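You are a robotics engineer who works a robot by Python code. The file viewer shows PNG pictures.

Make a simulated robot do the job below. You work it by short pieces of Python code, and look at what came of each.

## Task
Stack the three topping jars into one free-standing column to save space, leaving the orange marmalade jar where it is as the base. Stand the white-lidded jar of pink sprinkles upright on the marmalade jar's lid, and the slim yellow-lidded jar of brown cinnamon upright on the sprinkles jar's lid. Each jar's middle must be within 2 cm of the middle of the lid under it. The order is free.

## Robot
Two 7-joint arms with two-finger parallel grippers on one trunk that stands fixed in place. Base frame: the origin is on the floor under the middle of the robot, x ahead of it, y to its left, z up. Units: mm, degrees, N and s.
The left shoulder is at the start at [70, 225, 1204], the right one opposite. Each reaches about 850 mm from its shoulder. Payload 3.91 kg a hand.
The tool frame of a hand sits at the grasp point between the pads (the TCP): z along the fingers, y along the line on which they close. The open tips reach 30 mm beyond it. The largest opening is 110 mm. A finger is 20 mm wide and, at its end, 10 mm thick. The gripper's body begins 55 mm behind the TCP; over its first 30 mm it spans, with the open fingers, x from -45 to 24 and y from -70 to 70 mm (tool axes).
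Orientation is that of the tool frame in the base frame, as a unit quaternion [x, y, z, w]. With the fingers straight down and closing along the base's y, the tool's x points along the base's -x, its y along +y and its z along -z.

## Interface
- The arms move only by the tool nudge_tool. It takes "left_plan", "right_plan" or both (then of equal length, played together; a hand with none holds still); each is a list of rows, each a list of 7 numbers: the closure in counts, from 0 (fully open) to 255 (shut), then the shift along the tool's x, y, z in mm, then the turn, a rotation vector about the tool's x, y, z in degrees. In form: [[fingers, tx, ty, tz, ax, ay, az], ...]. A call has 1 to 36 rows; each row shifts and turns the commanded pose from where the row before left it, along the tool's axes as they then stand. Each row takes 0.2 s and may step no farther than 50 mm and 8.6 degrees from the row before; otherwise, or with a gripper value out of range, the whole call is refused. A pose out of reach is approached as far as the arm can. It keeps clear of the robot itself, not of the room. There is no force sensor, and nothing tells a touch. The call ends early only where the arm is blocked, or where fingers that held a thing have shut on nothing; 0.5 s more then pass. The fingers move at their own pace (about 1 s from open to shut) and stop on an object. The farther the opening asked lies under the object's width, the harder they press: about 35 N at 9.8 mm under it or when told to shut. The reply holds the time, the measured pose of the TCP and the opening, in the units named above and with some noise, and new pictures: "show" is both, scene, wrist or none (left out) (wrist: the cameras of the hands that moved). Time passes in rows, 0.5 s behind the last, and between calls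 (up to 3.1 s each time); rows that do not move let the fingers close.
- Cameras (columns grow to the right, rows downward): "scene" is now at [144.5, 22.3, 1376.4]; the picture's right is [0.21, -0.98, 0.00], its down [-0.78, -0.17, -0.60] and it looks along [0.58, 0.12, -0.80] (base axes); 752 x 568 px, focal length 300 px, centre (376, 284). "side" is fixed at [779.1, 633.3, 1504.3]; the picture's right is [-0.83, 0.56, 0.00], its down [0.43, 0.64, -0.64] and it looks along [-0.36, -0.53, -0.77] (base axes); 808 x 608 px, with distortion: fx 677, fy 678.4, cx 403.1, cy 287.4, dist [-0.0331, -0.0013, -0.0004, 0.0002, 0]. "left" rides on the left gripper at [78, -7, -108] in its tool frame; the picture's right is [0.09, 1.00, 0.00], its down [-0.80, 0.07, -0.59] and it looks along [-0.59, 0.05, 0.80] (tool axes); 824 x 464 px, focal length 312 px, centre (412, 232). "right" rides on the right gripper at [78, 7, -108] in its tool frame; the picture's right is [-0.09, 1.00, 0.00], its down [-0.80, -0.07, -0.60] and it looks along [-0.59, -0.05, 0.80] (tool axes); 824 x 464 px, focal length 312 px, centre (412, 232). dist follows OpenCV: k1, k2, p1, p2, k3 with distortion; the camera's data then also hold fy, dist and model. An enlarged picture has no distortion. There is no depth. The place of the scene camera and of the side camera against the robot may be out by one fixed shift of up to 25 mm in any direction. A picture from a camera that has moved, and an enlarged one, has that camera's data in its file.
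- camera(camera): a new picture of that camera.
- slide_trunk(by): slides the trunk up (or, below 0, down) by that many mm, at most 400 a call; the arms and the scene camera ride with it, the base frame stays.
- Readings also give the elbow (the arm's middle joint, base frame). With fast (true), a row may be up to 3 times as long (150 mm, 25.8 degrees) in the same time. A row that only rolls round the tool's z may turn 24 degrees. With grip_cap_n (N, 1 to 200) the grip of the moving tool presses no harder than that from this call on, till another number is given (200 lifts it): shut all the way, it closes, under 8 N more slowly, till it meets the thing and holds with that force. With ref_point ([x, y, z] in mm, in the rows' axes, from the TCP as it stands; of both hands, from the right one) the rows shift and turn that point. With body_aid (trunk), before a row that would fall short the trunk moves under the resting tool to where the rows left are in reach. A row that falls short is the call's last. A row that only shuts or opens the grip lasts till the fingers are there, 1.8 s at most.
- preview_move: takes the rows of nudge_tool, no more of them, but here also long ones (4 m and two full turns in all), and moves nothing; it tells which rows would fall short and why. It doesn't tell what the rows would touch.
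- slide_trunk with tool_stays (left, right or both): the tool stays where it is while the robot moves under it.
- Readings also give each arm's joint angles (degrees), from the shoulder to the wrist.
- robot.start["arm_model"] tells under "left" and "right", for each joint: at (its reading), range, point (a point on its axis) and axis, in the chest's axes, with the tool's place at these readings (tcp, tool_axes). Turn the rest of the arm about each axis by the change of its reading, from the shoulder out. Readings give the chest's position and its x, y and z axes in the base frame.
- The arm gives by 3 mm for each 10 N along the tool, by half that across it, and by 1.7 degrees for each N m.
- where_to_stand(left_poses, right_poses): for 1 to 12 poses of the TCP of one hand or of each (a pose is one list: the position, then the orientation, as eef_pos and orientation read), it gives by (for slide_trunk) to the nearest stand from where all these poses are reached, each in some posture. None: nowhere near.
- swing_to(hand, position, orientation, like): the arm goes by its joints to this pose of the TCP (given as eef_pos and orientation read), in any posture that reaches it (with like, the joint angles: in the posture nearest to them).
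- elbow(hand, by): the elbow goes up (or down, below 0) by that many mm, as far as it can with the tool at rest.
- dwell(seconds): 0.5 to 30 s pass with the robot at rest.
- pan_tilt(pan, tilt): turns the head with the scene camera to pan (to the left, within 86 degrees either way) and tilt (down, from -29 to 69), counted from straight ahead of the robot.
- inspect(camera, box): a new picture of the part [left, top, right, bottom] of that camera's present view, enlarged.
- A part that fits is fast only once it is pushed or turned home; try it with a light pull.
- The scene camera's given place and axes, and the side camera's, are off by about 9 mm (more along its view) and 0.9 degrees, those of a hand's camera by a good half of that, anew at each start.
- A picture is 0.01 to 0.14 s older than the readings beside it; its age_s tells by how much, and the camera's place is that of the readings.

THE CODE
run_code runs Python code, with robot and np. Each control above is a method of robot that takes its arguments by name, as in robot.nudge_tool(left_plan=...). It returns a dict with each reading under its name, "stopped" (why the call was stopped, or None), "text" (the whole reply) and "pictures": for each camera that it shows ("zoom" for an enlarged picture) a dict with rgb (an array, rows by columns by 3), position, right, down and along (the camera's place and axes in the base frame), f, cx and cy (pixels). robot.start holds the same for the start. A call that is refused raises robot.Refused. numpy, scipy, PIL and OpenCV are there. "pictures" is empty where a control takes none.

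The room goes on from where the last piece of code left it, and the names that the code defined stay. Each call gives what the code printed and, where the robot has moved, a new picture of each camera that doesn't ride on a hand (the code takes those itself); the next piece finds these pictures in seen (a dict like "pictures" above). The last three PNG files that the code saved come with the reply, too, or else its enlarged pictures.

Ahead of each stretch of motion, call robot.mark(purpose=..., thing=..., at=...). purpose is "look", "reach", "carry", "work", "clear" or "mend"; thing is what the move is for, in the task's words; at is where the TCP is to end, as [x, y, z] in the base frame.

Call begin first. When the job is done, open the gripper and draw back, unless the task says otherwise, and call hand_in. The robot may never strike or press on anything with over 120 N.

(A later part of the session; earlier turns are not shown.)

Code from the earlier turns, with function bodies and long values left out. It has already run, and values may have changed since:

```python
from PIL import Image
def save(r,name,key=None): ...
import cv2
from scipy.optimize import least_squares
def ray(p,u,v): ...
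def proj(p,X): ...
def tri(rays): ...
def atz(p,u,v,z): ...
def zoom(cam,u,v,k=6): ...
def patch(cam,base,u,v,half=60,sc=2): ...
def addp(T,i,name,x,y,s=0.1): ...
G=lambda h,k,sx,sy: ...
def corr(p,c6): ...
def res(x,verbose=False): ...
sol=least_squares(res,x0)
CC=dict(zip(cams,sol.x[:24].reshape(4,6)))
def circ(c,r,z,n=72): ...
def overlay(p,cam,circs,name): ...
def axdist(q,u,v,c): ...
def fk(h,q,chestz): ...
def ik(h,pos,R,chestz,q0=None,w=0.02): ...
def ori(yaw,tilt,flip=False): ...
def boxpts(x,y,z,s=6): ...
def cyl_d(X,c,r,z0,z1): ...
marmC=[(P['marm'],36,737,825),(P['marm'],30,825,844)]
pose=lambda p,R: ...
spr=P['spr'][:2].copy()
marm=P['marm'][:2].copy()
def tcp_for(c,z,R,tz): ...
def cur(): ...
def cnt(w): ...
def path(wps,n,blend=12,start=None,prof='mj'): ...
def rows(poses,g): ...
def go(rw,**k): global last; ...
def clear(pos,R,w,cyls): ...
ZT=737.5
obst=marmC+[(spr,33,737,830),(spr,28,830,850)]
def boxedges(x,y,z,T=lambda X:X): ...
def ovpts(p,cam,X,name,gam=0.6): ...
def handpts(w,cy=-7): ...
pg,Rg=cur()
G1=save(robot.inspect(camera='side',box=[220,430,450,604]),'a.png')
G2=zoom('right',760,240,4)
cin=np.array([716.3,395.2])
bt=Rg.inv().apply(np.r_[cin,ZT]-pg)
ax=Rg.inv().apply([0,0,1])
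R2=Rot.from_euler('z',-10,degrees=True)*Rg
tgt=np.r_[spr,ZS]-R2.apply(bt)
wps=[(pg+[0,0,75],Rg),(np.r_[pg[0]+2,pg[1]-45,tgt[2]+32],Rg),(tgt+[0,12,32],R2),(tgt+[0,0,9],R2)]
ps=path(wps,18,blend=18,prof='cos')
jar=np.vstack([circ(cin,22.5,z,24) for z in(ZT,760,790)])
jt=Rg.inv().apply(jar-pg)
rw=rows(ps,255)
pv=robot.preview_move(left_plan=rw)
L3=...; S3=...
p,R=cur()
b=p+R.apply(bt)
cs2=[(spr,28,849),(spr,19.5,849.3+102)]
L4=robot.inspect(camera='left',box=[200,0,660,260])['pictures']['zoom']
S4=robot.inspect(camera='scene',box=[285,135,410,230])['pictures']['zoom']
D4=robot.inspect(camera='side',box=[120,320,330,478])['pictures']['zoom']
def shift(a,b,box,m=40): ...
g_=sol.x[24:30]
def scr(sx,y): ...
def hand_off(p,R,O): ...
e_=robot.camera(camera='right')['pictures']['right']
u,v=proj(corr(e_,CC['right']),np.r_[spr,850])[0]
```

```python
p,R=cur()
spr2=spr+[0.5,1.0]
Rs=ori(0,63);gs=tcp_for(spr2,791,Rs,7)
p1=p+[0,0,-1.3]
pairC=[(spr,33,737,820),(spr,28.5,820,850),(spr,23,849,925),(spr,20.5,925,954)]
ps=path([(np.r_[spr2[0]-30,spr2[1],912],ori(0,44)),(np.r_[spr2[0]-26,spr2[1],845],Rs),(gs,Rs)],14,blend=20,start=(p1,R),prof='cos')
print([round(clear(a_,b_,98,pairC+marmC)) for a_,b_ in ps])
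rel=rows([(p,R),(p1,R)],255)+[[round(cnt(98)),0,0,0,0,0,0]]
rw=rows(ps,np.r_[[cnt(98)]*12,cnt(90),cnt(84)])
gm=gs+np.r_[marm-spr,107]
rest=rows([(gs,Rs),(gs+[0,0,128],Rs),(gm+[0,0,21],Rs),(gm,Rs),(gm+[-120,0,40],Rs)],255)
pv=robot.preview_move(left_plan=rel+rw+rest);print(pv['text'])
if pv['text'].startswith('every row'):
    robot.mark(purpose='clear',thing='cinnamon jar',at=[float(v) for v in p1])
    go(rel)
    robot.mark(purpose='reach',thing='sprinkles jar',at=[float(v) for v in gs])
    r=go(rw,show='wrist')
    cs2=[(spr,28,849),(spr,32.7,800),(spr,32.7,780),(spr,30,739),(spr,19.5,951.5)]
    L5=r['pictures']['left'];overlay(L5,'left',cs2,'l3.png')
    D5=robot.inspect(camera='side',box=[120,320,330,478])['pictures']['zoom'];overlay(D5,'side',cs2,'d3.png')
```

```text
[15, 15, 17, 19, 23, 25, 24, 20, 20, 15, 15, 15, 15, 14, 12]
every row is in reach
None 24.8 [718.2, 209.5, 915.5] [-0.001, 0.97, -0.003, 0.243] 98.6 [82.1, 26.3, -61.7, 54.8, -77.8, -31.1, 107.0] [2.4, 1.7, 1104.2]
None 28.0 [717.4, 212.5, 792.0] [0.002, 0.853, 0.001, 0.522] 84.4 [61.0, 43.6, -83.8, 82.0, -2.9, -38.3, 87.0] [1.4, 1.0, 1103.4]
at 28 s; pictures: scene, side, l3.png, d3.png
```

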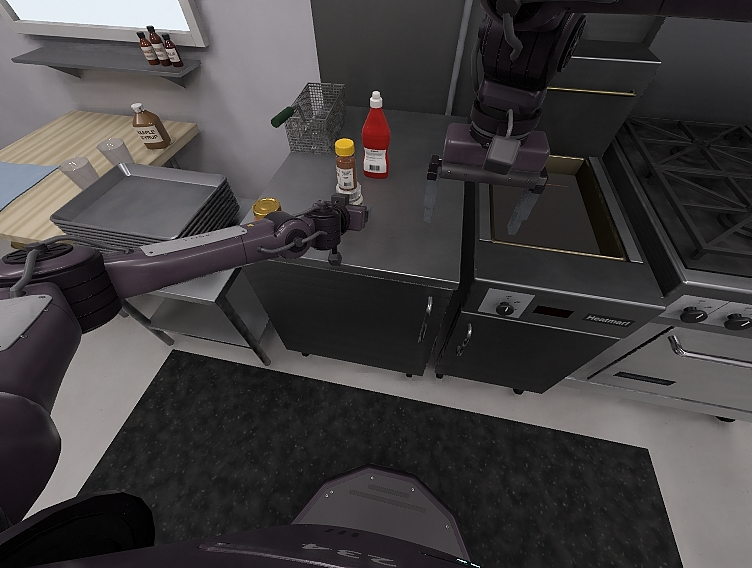

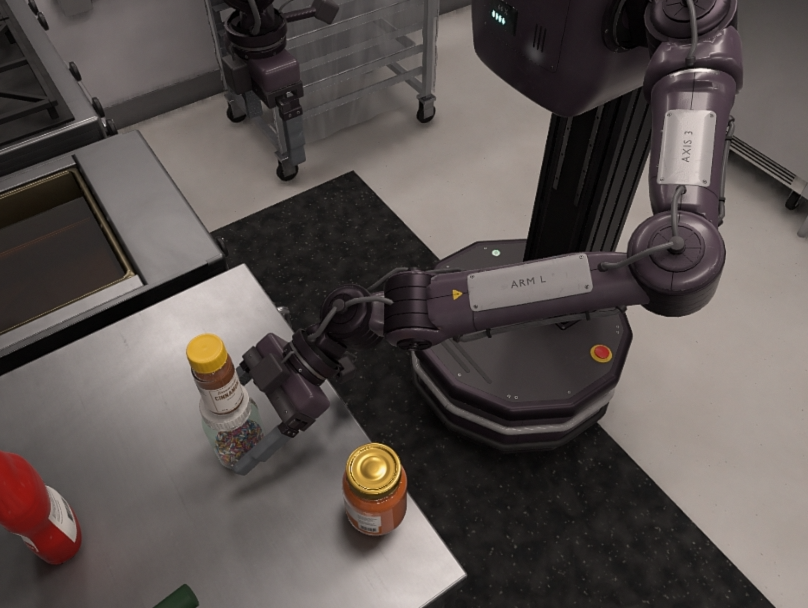

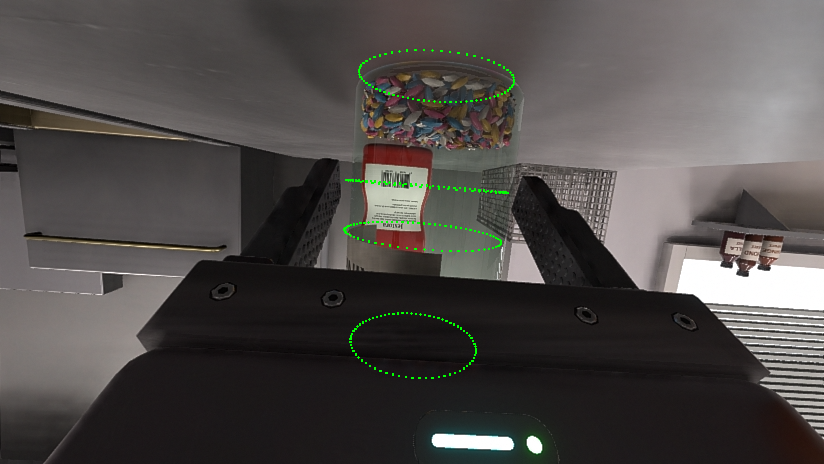

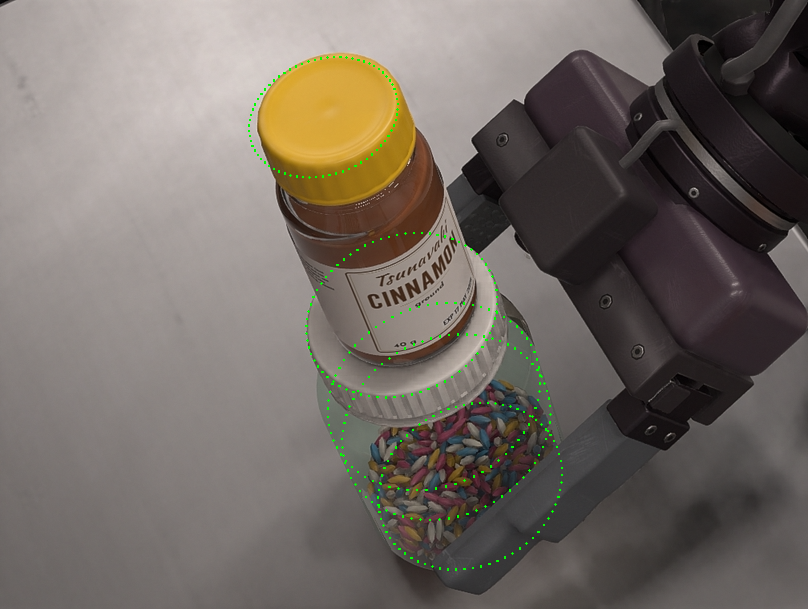

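```python
robot.mark(purpose='reach',thing='sprinkles jar',at=[float(v) for v in gs])
r=go([[255,0,0,0,0,0,0]],show='wrist');L6=r['pictures']['left']
pg2,Rg2=cur()
D6=robot.inspect(camera='side',box=[120,320,330,478])['pictures']['zoom']
sft=shift(D5,D6,(340,240,460,350));print('cinnamon shift',sft)
tg2=pg2+np.r_[marm-spr,844.3-ZT]
if 58<r['left_gripper_width']<67 and abs(sft[0])+abs(sft[1])<15:
    robot.mark(purpose='carry',thing='sprinkles jar with the cinnamon jar on it',at=[float(v) for v in tg2])
    r=go(rows(path([(pg2+[0,0,18],Rg2)],6,prof='cos'),255),show='wrist');L7=r['pictures']['left']
    print('in hand',shift(L6,L7,(370,75,505,135)))
    Image.fromarray(L7['rgb']).save('l3.png')
D7=robot.inspect(camera='side',box=[120,300,330,458])['pictures']['zoom'];Image.fromarray(D7['rgb']).save('d3.png')
```

```text
None 29.3 [716.9, 211.4, 793.0] [0.002, 0.854, 0.0, 0.52] 64.6 [60.9, 43.5, -83.5, 81.9, -3.4, -38.2, 87.2] [1.5, 1.0, 1103.4]
cinnamon shift (1.6, 3.0, 0.99)
None 30.8 [718.1, 211.1, 811.4] [0.002, 0.854, -0.001, 0.52] 64.6 [61.7, 44.6, -81.4, 83.9, -6.5, -39.2, 87.8] [1.8, 1.0, 1103.4]
in hand (0.0, 0.0, 0.97)
at 31 s; pictures: scene, side, l3.png, d3.png
```

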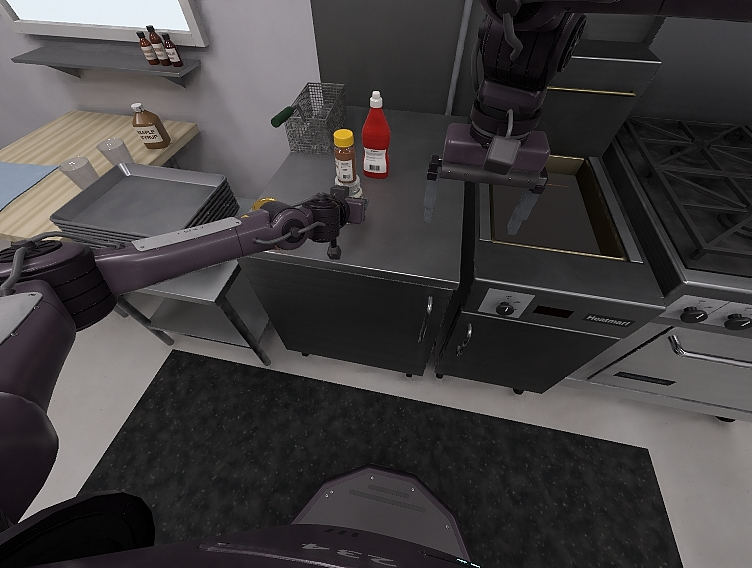

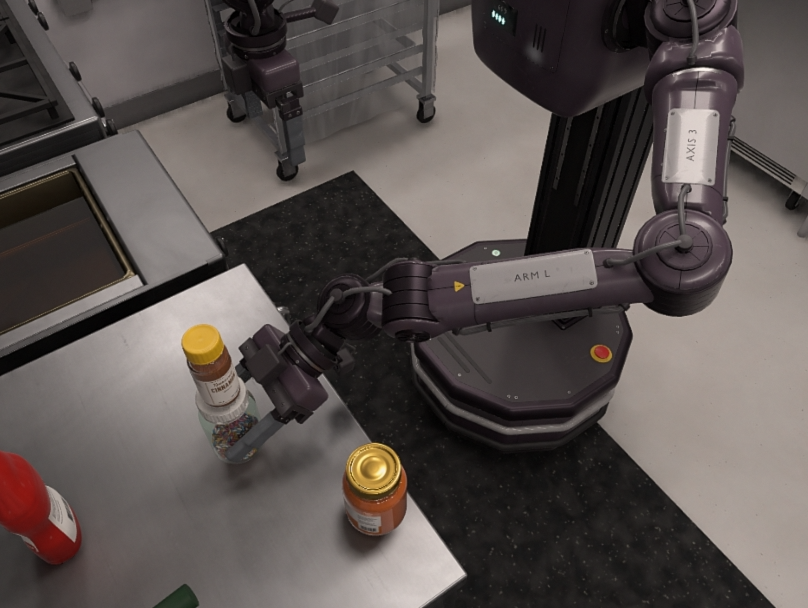

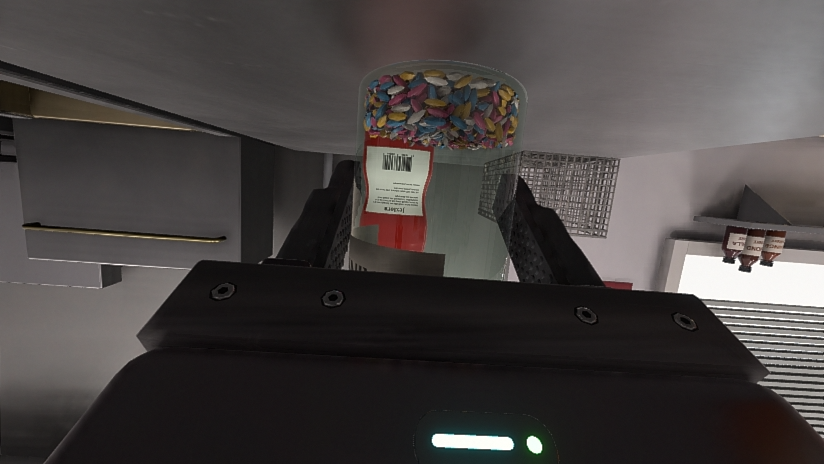

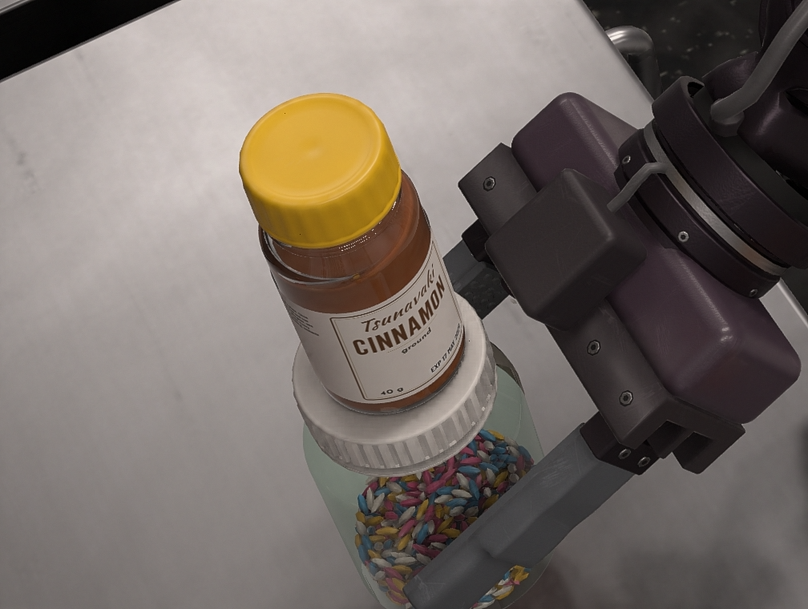

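```python
p,R=cur();pg2=np.array([717.5,211.6,792.8])
bt2=R.inv().apply(np.r_[spr+[0,1],ZT]-pg2)
tg2=np.r_[marm,844.3]-R.apply(bt2);d=(tg2-pg2)*[1,1,0];d/=np.linalg.norm(d)
wps=[(np.r_[p[:2],860]+d*8,R),(np.r_[p[:2],tg2[2]+27]+d*60,R),(tg2+[0,0,27]-d*14,R),(tg2+[0,0,8],R)]
ps=path(wps,28,blend=18,prof='cos')
jt=R.inv().apply(np.vstack([circ(spr,33,z,24) for z in(ZT,750,770)])-pg2)
print([round(min(cyl_d(a_+b_.apply(jt),*c) for c in marmC)) for a_,b_ in ps],min(clear(a_,b_,66,marmC) for a_,b_ in ps))
rw=rows(ps,255);pv=robot.preview_move(left_plan=rw);print(pv['text'],tg2,np.abs(np.array(rw)).max(0))
if pv['text'].startswith('every row'):
    robot.mark(purpose='carry',thing='sprinkles jar with the cinnamon jar on it',at=[float(v) for v in tg2])
    r=go(rw)
    p,R=cur();b=p+R.apply(bt2);print(b)
    cs2=[(marm,29.5,843.3),(b,30,b[2]+1.5),(b,28,b[2]+111.5),(b,19.5,b[2]+214)]
    L8=robot.inspect(camera='left',box=[270,0,610,192])['pictures']['zoom'];overlay(L8,'left',cs2[:2],'l3.png')
    S8=robot.inspect(camera='scene',box=[185,130,345,251])['pictures']['zoom'];overlay(S8,'scene',cs2,'s3.png')
    D8=robot.inspect(camera='side',box=[240,350,500,546])['pictures']['zoom'];overlay(D8,'side',cs2,'d3.png')
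```

```text
[121, 121, 120, 120, 119, 117, 115, 113, 109, 103, 96, 88, 81, 75, 66, 55, 44, 34, 28, 27, 27, 26, 24, 20, 17, 13, 11, 9, 9] 36.80249340566036
every row is in reach [619.09 372.   899.6 ] [255.     8.16  12.38   9.45   0.     0.     0.  ]
None 36.8 [617.1, 371.4, 907.7] [0.002, 0.854, -0.001, 0.52] 64.6 [58.2, 80.4, -69.1, 108.4, -18.2, -27.0, 94.7] [1.9, 2.0, 1104.2]
[623.2  371.33 852.4 ]
at 37 s; pictures: scene, side, l3.png, s3.png, d3.png
```

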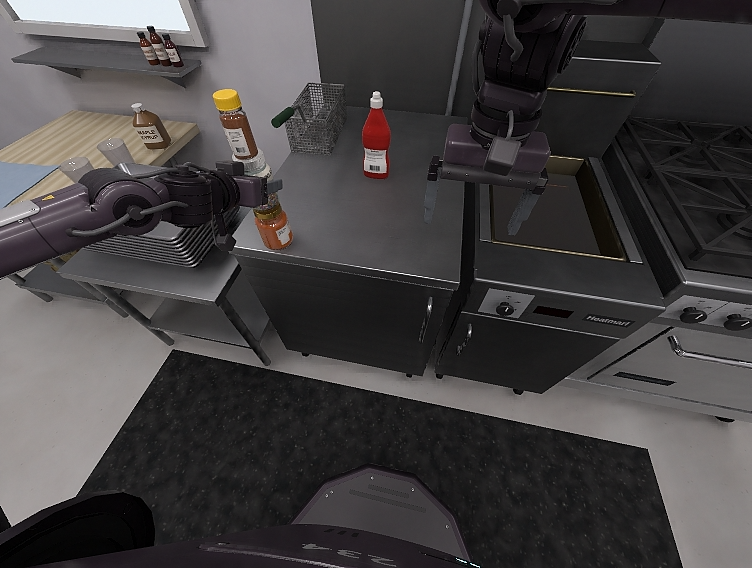

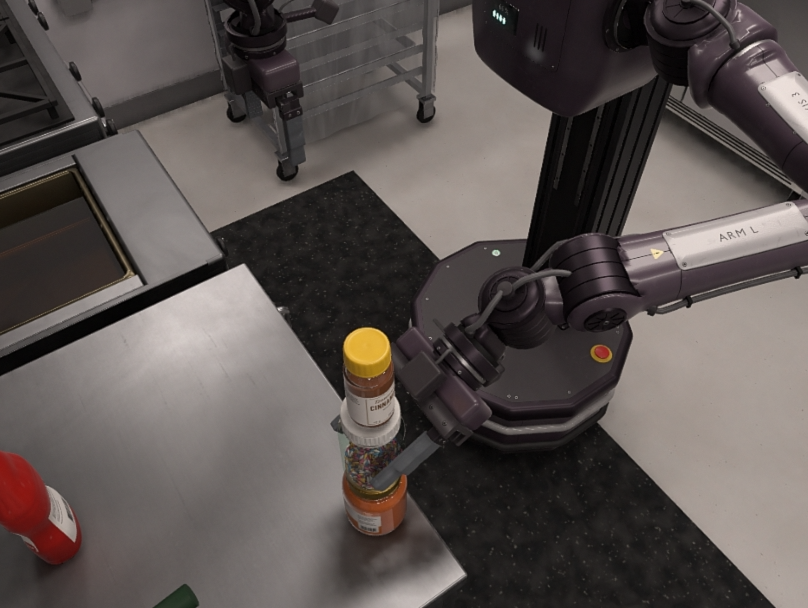

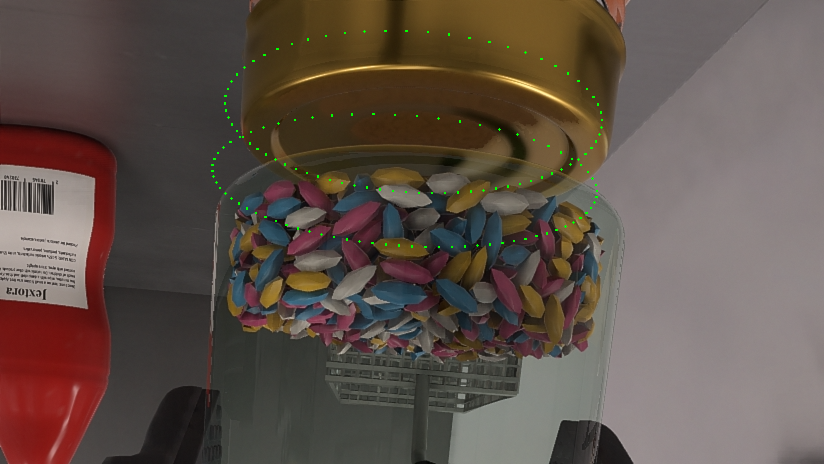

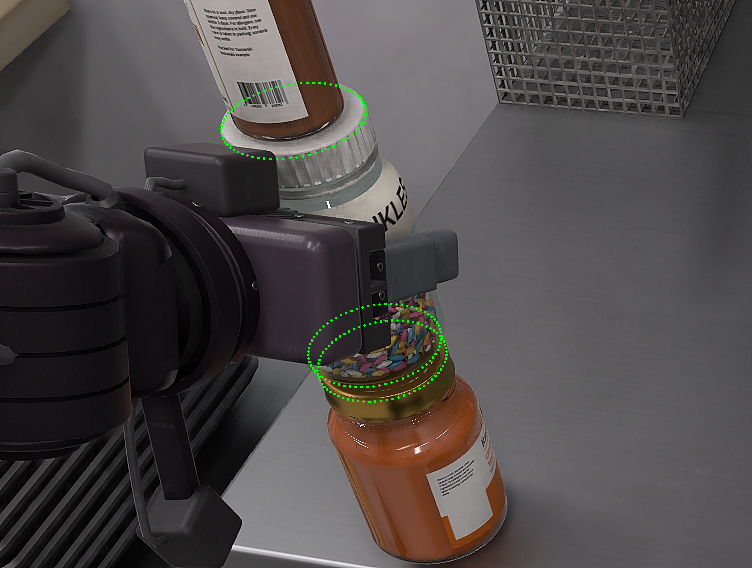

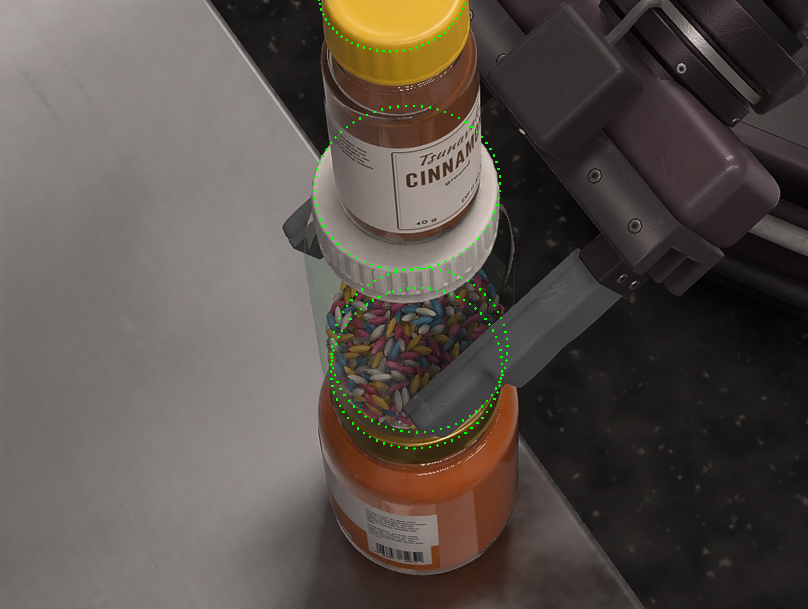

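```python
p,R=cur()
r=go(rows(path([(p+[1.6,-0.3,-5],R),(p+[1.6,-0.3,-9.3],R)],7,blend=1,prof='cos'),255))
p,R=cur();b=p+R.apply(bt2);print(b)
L9=robot.inspect(camera='left',box=[270,0,610,192])['pictures']['zoom'];Image.fromarray(((L9['rgb']/255.)**.7*255).astype(np.uint8)).save('l3.png')
S9=robot.inspect(camera='scene',box=[185,130,345,251])['pictures']['zoom']
D9=robot.inspect(camera='side',box=[240,350,500,546])['pictures']['zoom'];Image.fromarray(D9['rgb']).save('d3.png')
print('in hand',shift(L8,L9,(250,210,590,330)),'scene cin',shift(S8,S9,(230,30,305,115)),'marm',shift(S8,S9,(420,450,500,545)),'side cin',shift(D8,D9,(390,130,480,230)),'marm',shift(D8,D9,(350,500,450,570)))
for pic,c,X in[(S9,'scene',[608,358,985]),(D9,'side',[622,394,985])]:
    print(c,np.diff(proj(corr(pic,CC[c]),[X,np.array(X)+[1.6,-0.3,-9.3]]),axis=0))
e_=robot.camera(camera='right')['pictures']['right'];print(proj(corr(e_,CC['right']),np.r_[marm,845]))
```

```text
None 38.3 [620.0, 370.6, 900.0] [0.002, 0.854, -0.001, 0.521] 64.6 [57.3, 79.8, -69.6, 107.7, -16.4, -27.1, 93.7] [1.6, 1.9, 1104.3]
[626.2  370.53 844.71]
in hand (0.2, 0.2, 0.98) scene cin (11.6, 20.6, 0.89) marm (0.0, 0.0, 0.99) side cin (-5.2, 16.4, 0.92) marm (0.0, 0.0, 1.0)
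scene [[10.88 21.03]]
side [[-4.46 17.91]]
[[846.33 207.2 ]]
at 38 s; pictures: scene, side, l3.png, d3.png
```

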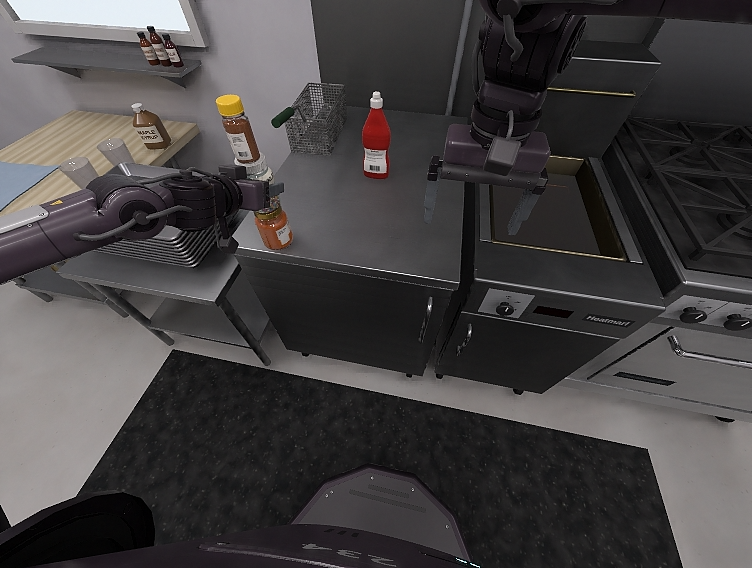

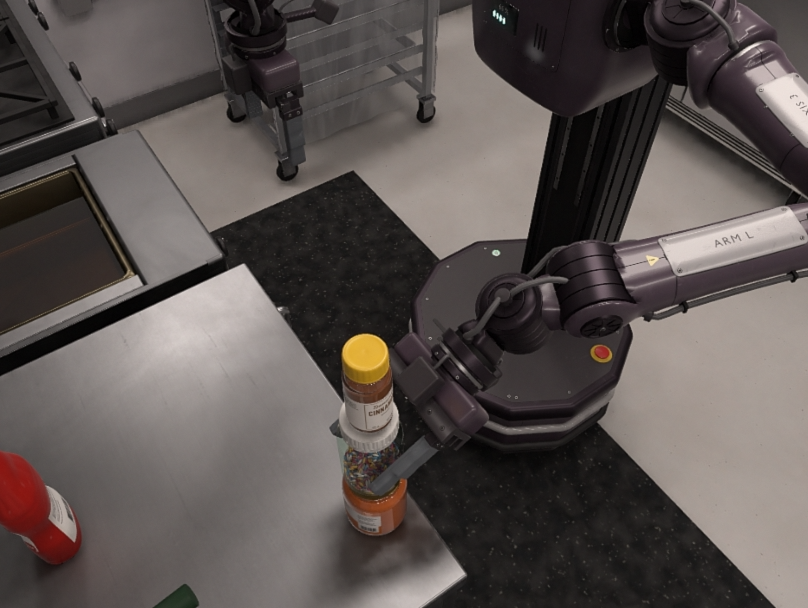

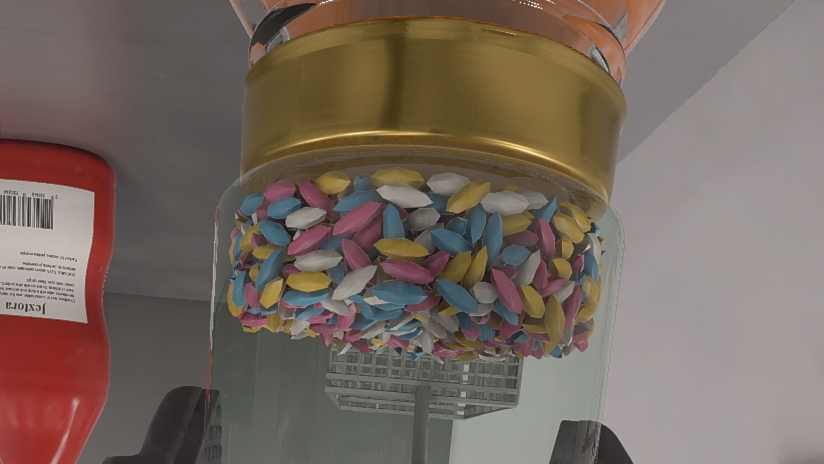

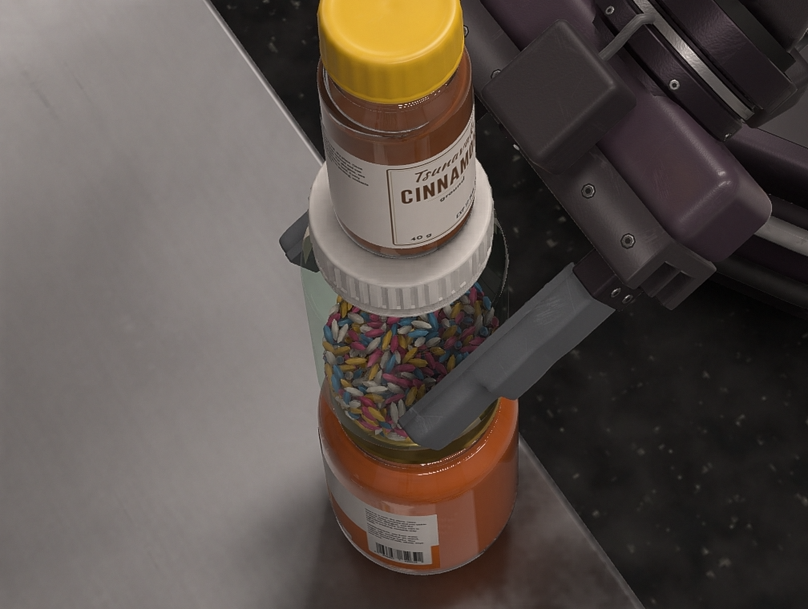

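```python
p,R=cur();p1=p+[0,0,-0.8];pe=p1+[-140,0,35]
col=marmC+[(marm,33,844,930),(marm,28.5,930,957),(marm,24,957,1061)]
ps=path([(pe,R)],10,start=(p1,R),prof='mj')
print([round(clear(a_,b_,108,col)) for a_,b_ in ps])
rw=rows([(p,R),(p1,R)],255)+[[0,0,0,0,0,0,0]]+rows(ps,0)
pv=robot.preview_move(left_plan=rw);print(pv['text'])
if pv['text'].startswith('every row'):
    robot.mark(purpose='clear',thing='sprinkles jar',at=[float(v) for v in pe])
    r=go(rw,show='wrist');save(r,'l3.png')
    cs2=[(marm,29.5,843.3),(marm,35,739),(marm,28,955),(marm,19.5,1058)]
    S10=robot.inspect(camera='scene',box=[150,85,385,262])['pictures']['zoom'];overlay(S10,'scene',cs2,'s3.png')
    D10=robot.inspect(camera='side',box=[220,320,520,546])['pictures']['zoom'];overlay(D10,'side',cs2,'d3.png')
```

```text
[11, 12, 19, 20, 23, 35, 54, 72, 85, 91, 92]
every row is in reach
None 42.1 [478.9, 370.9, 933.4] [0.003, 0.854, -0.001, 0.52] 109.9 [57.3, 108.6, -75.5, 135.3, -9.3, -26.1, 98.6] [0.3, 1.7, 1103.0]
l3.png (464, 824, 3) {'position': array([345.9, 363.3, 913.4]), 'right': array([-0.04,  1.  , -0.08]), 'down': array([-0.16,  0.07,  0.98]), 'along': array([0.99, 0.05, 0.16]), 'f': 311.5, 'cx': 412.0, 'cy': 232.0, 'age_s': 0.035}
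at 42 s; pictures: scene, side, l3.png, s3.png, d3.png
```

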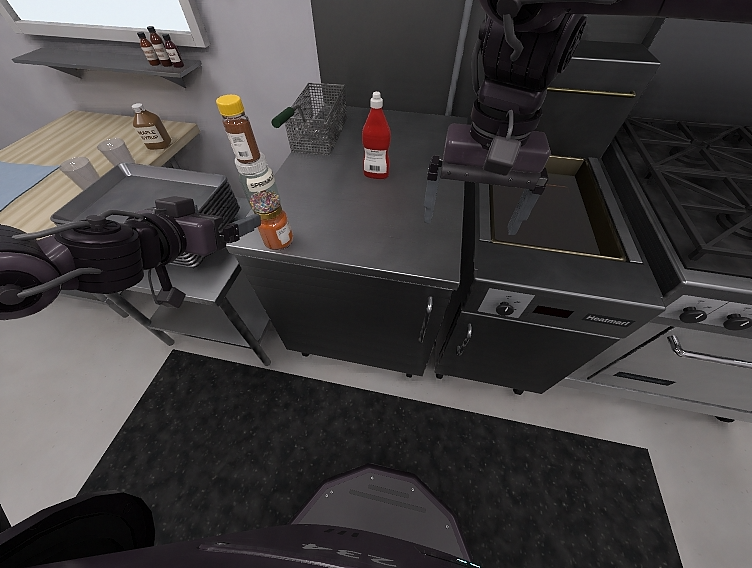

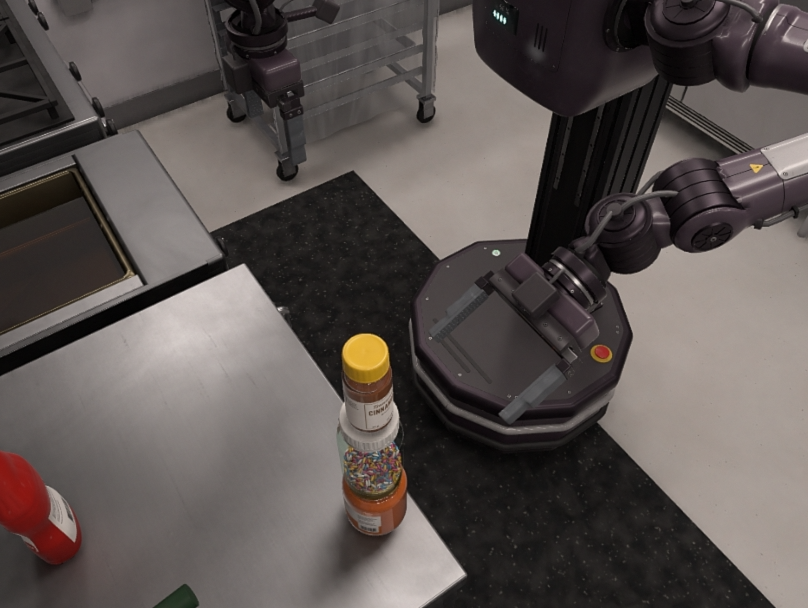

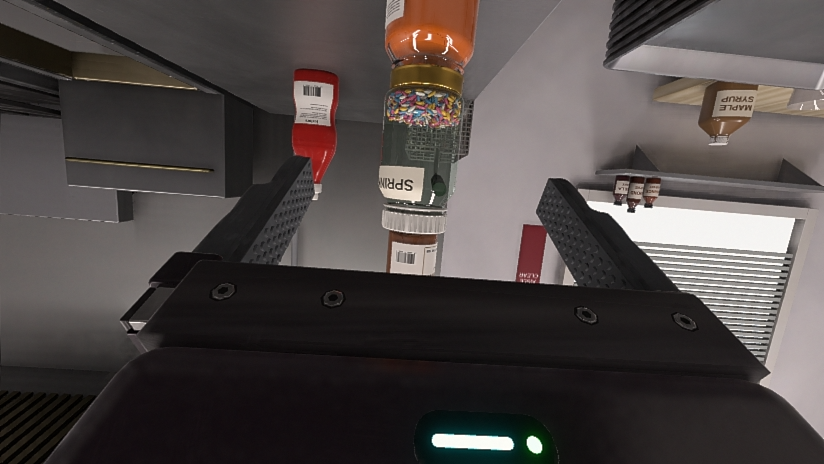

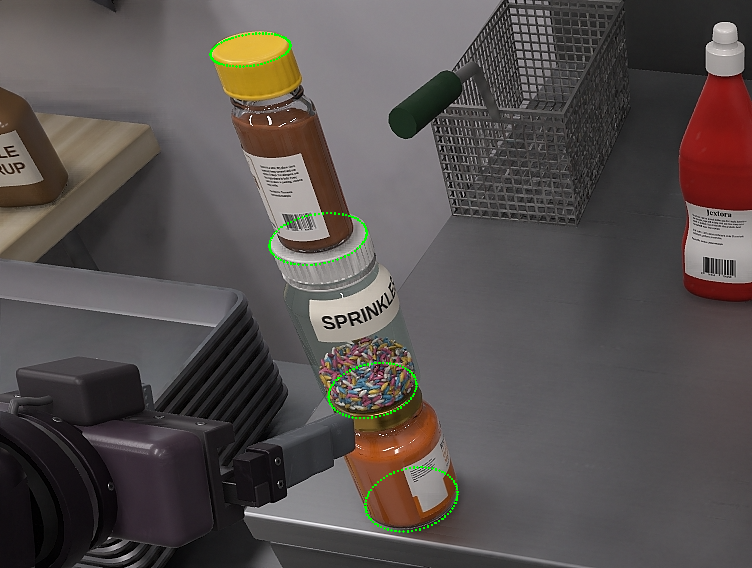

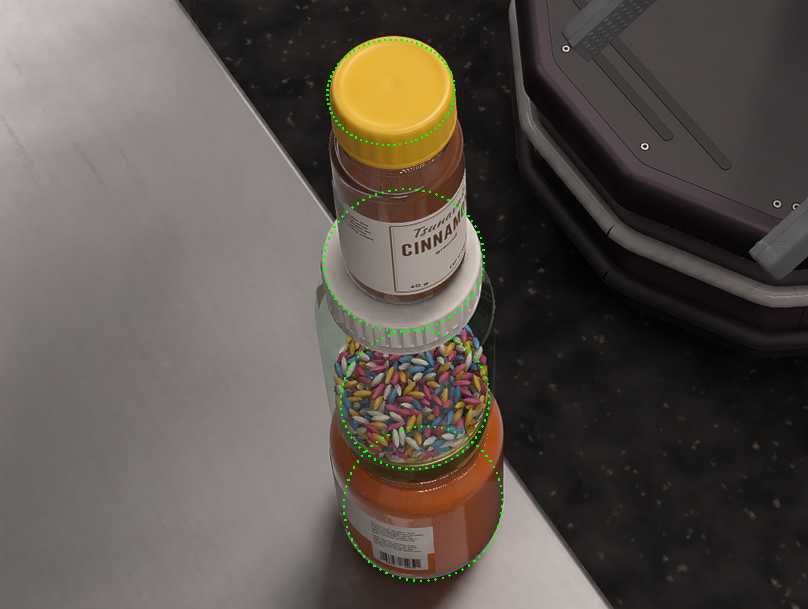

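Request:
hand_in()

```text
Handed in.
```

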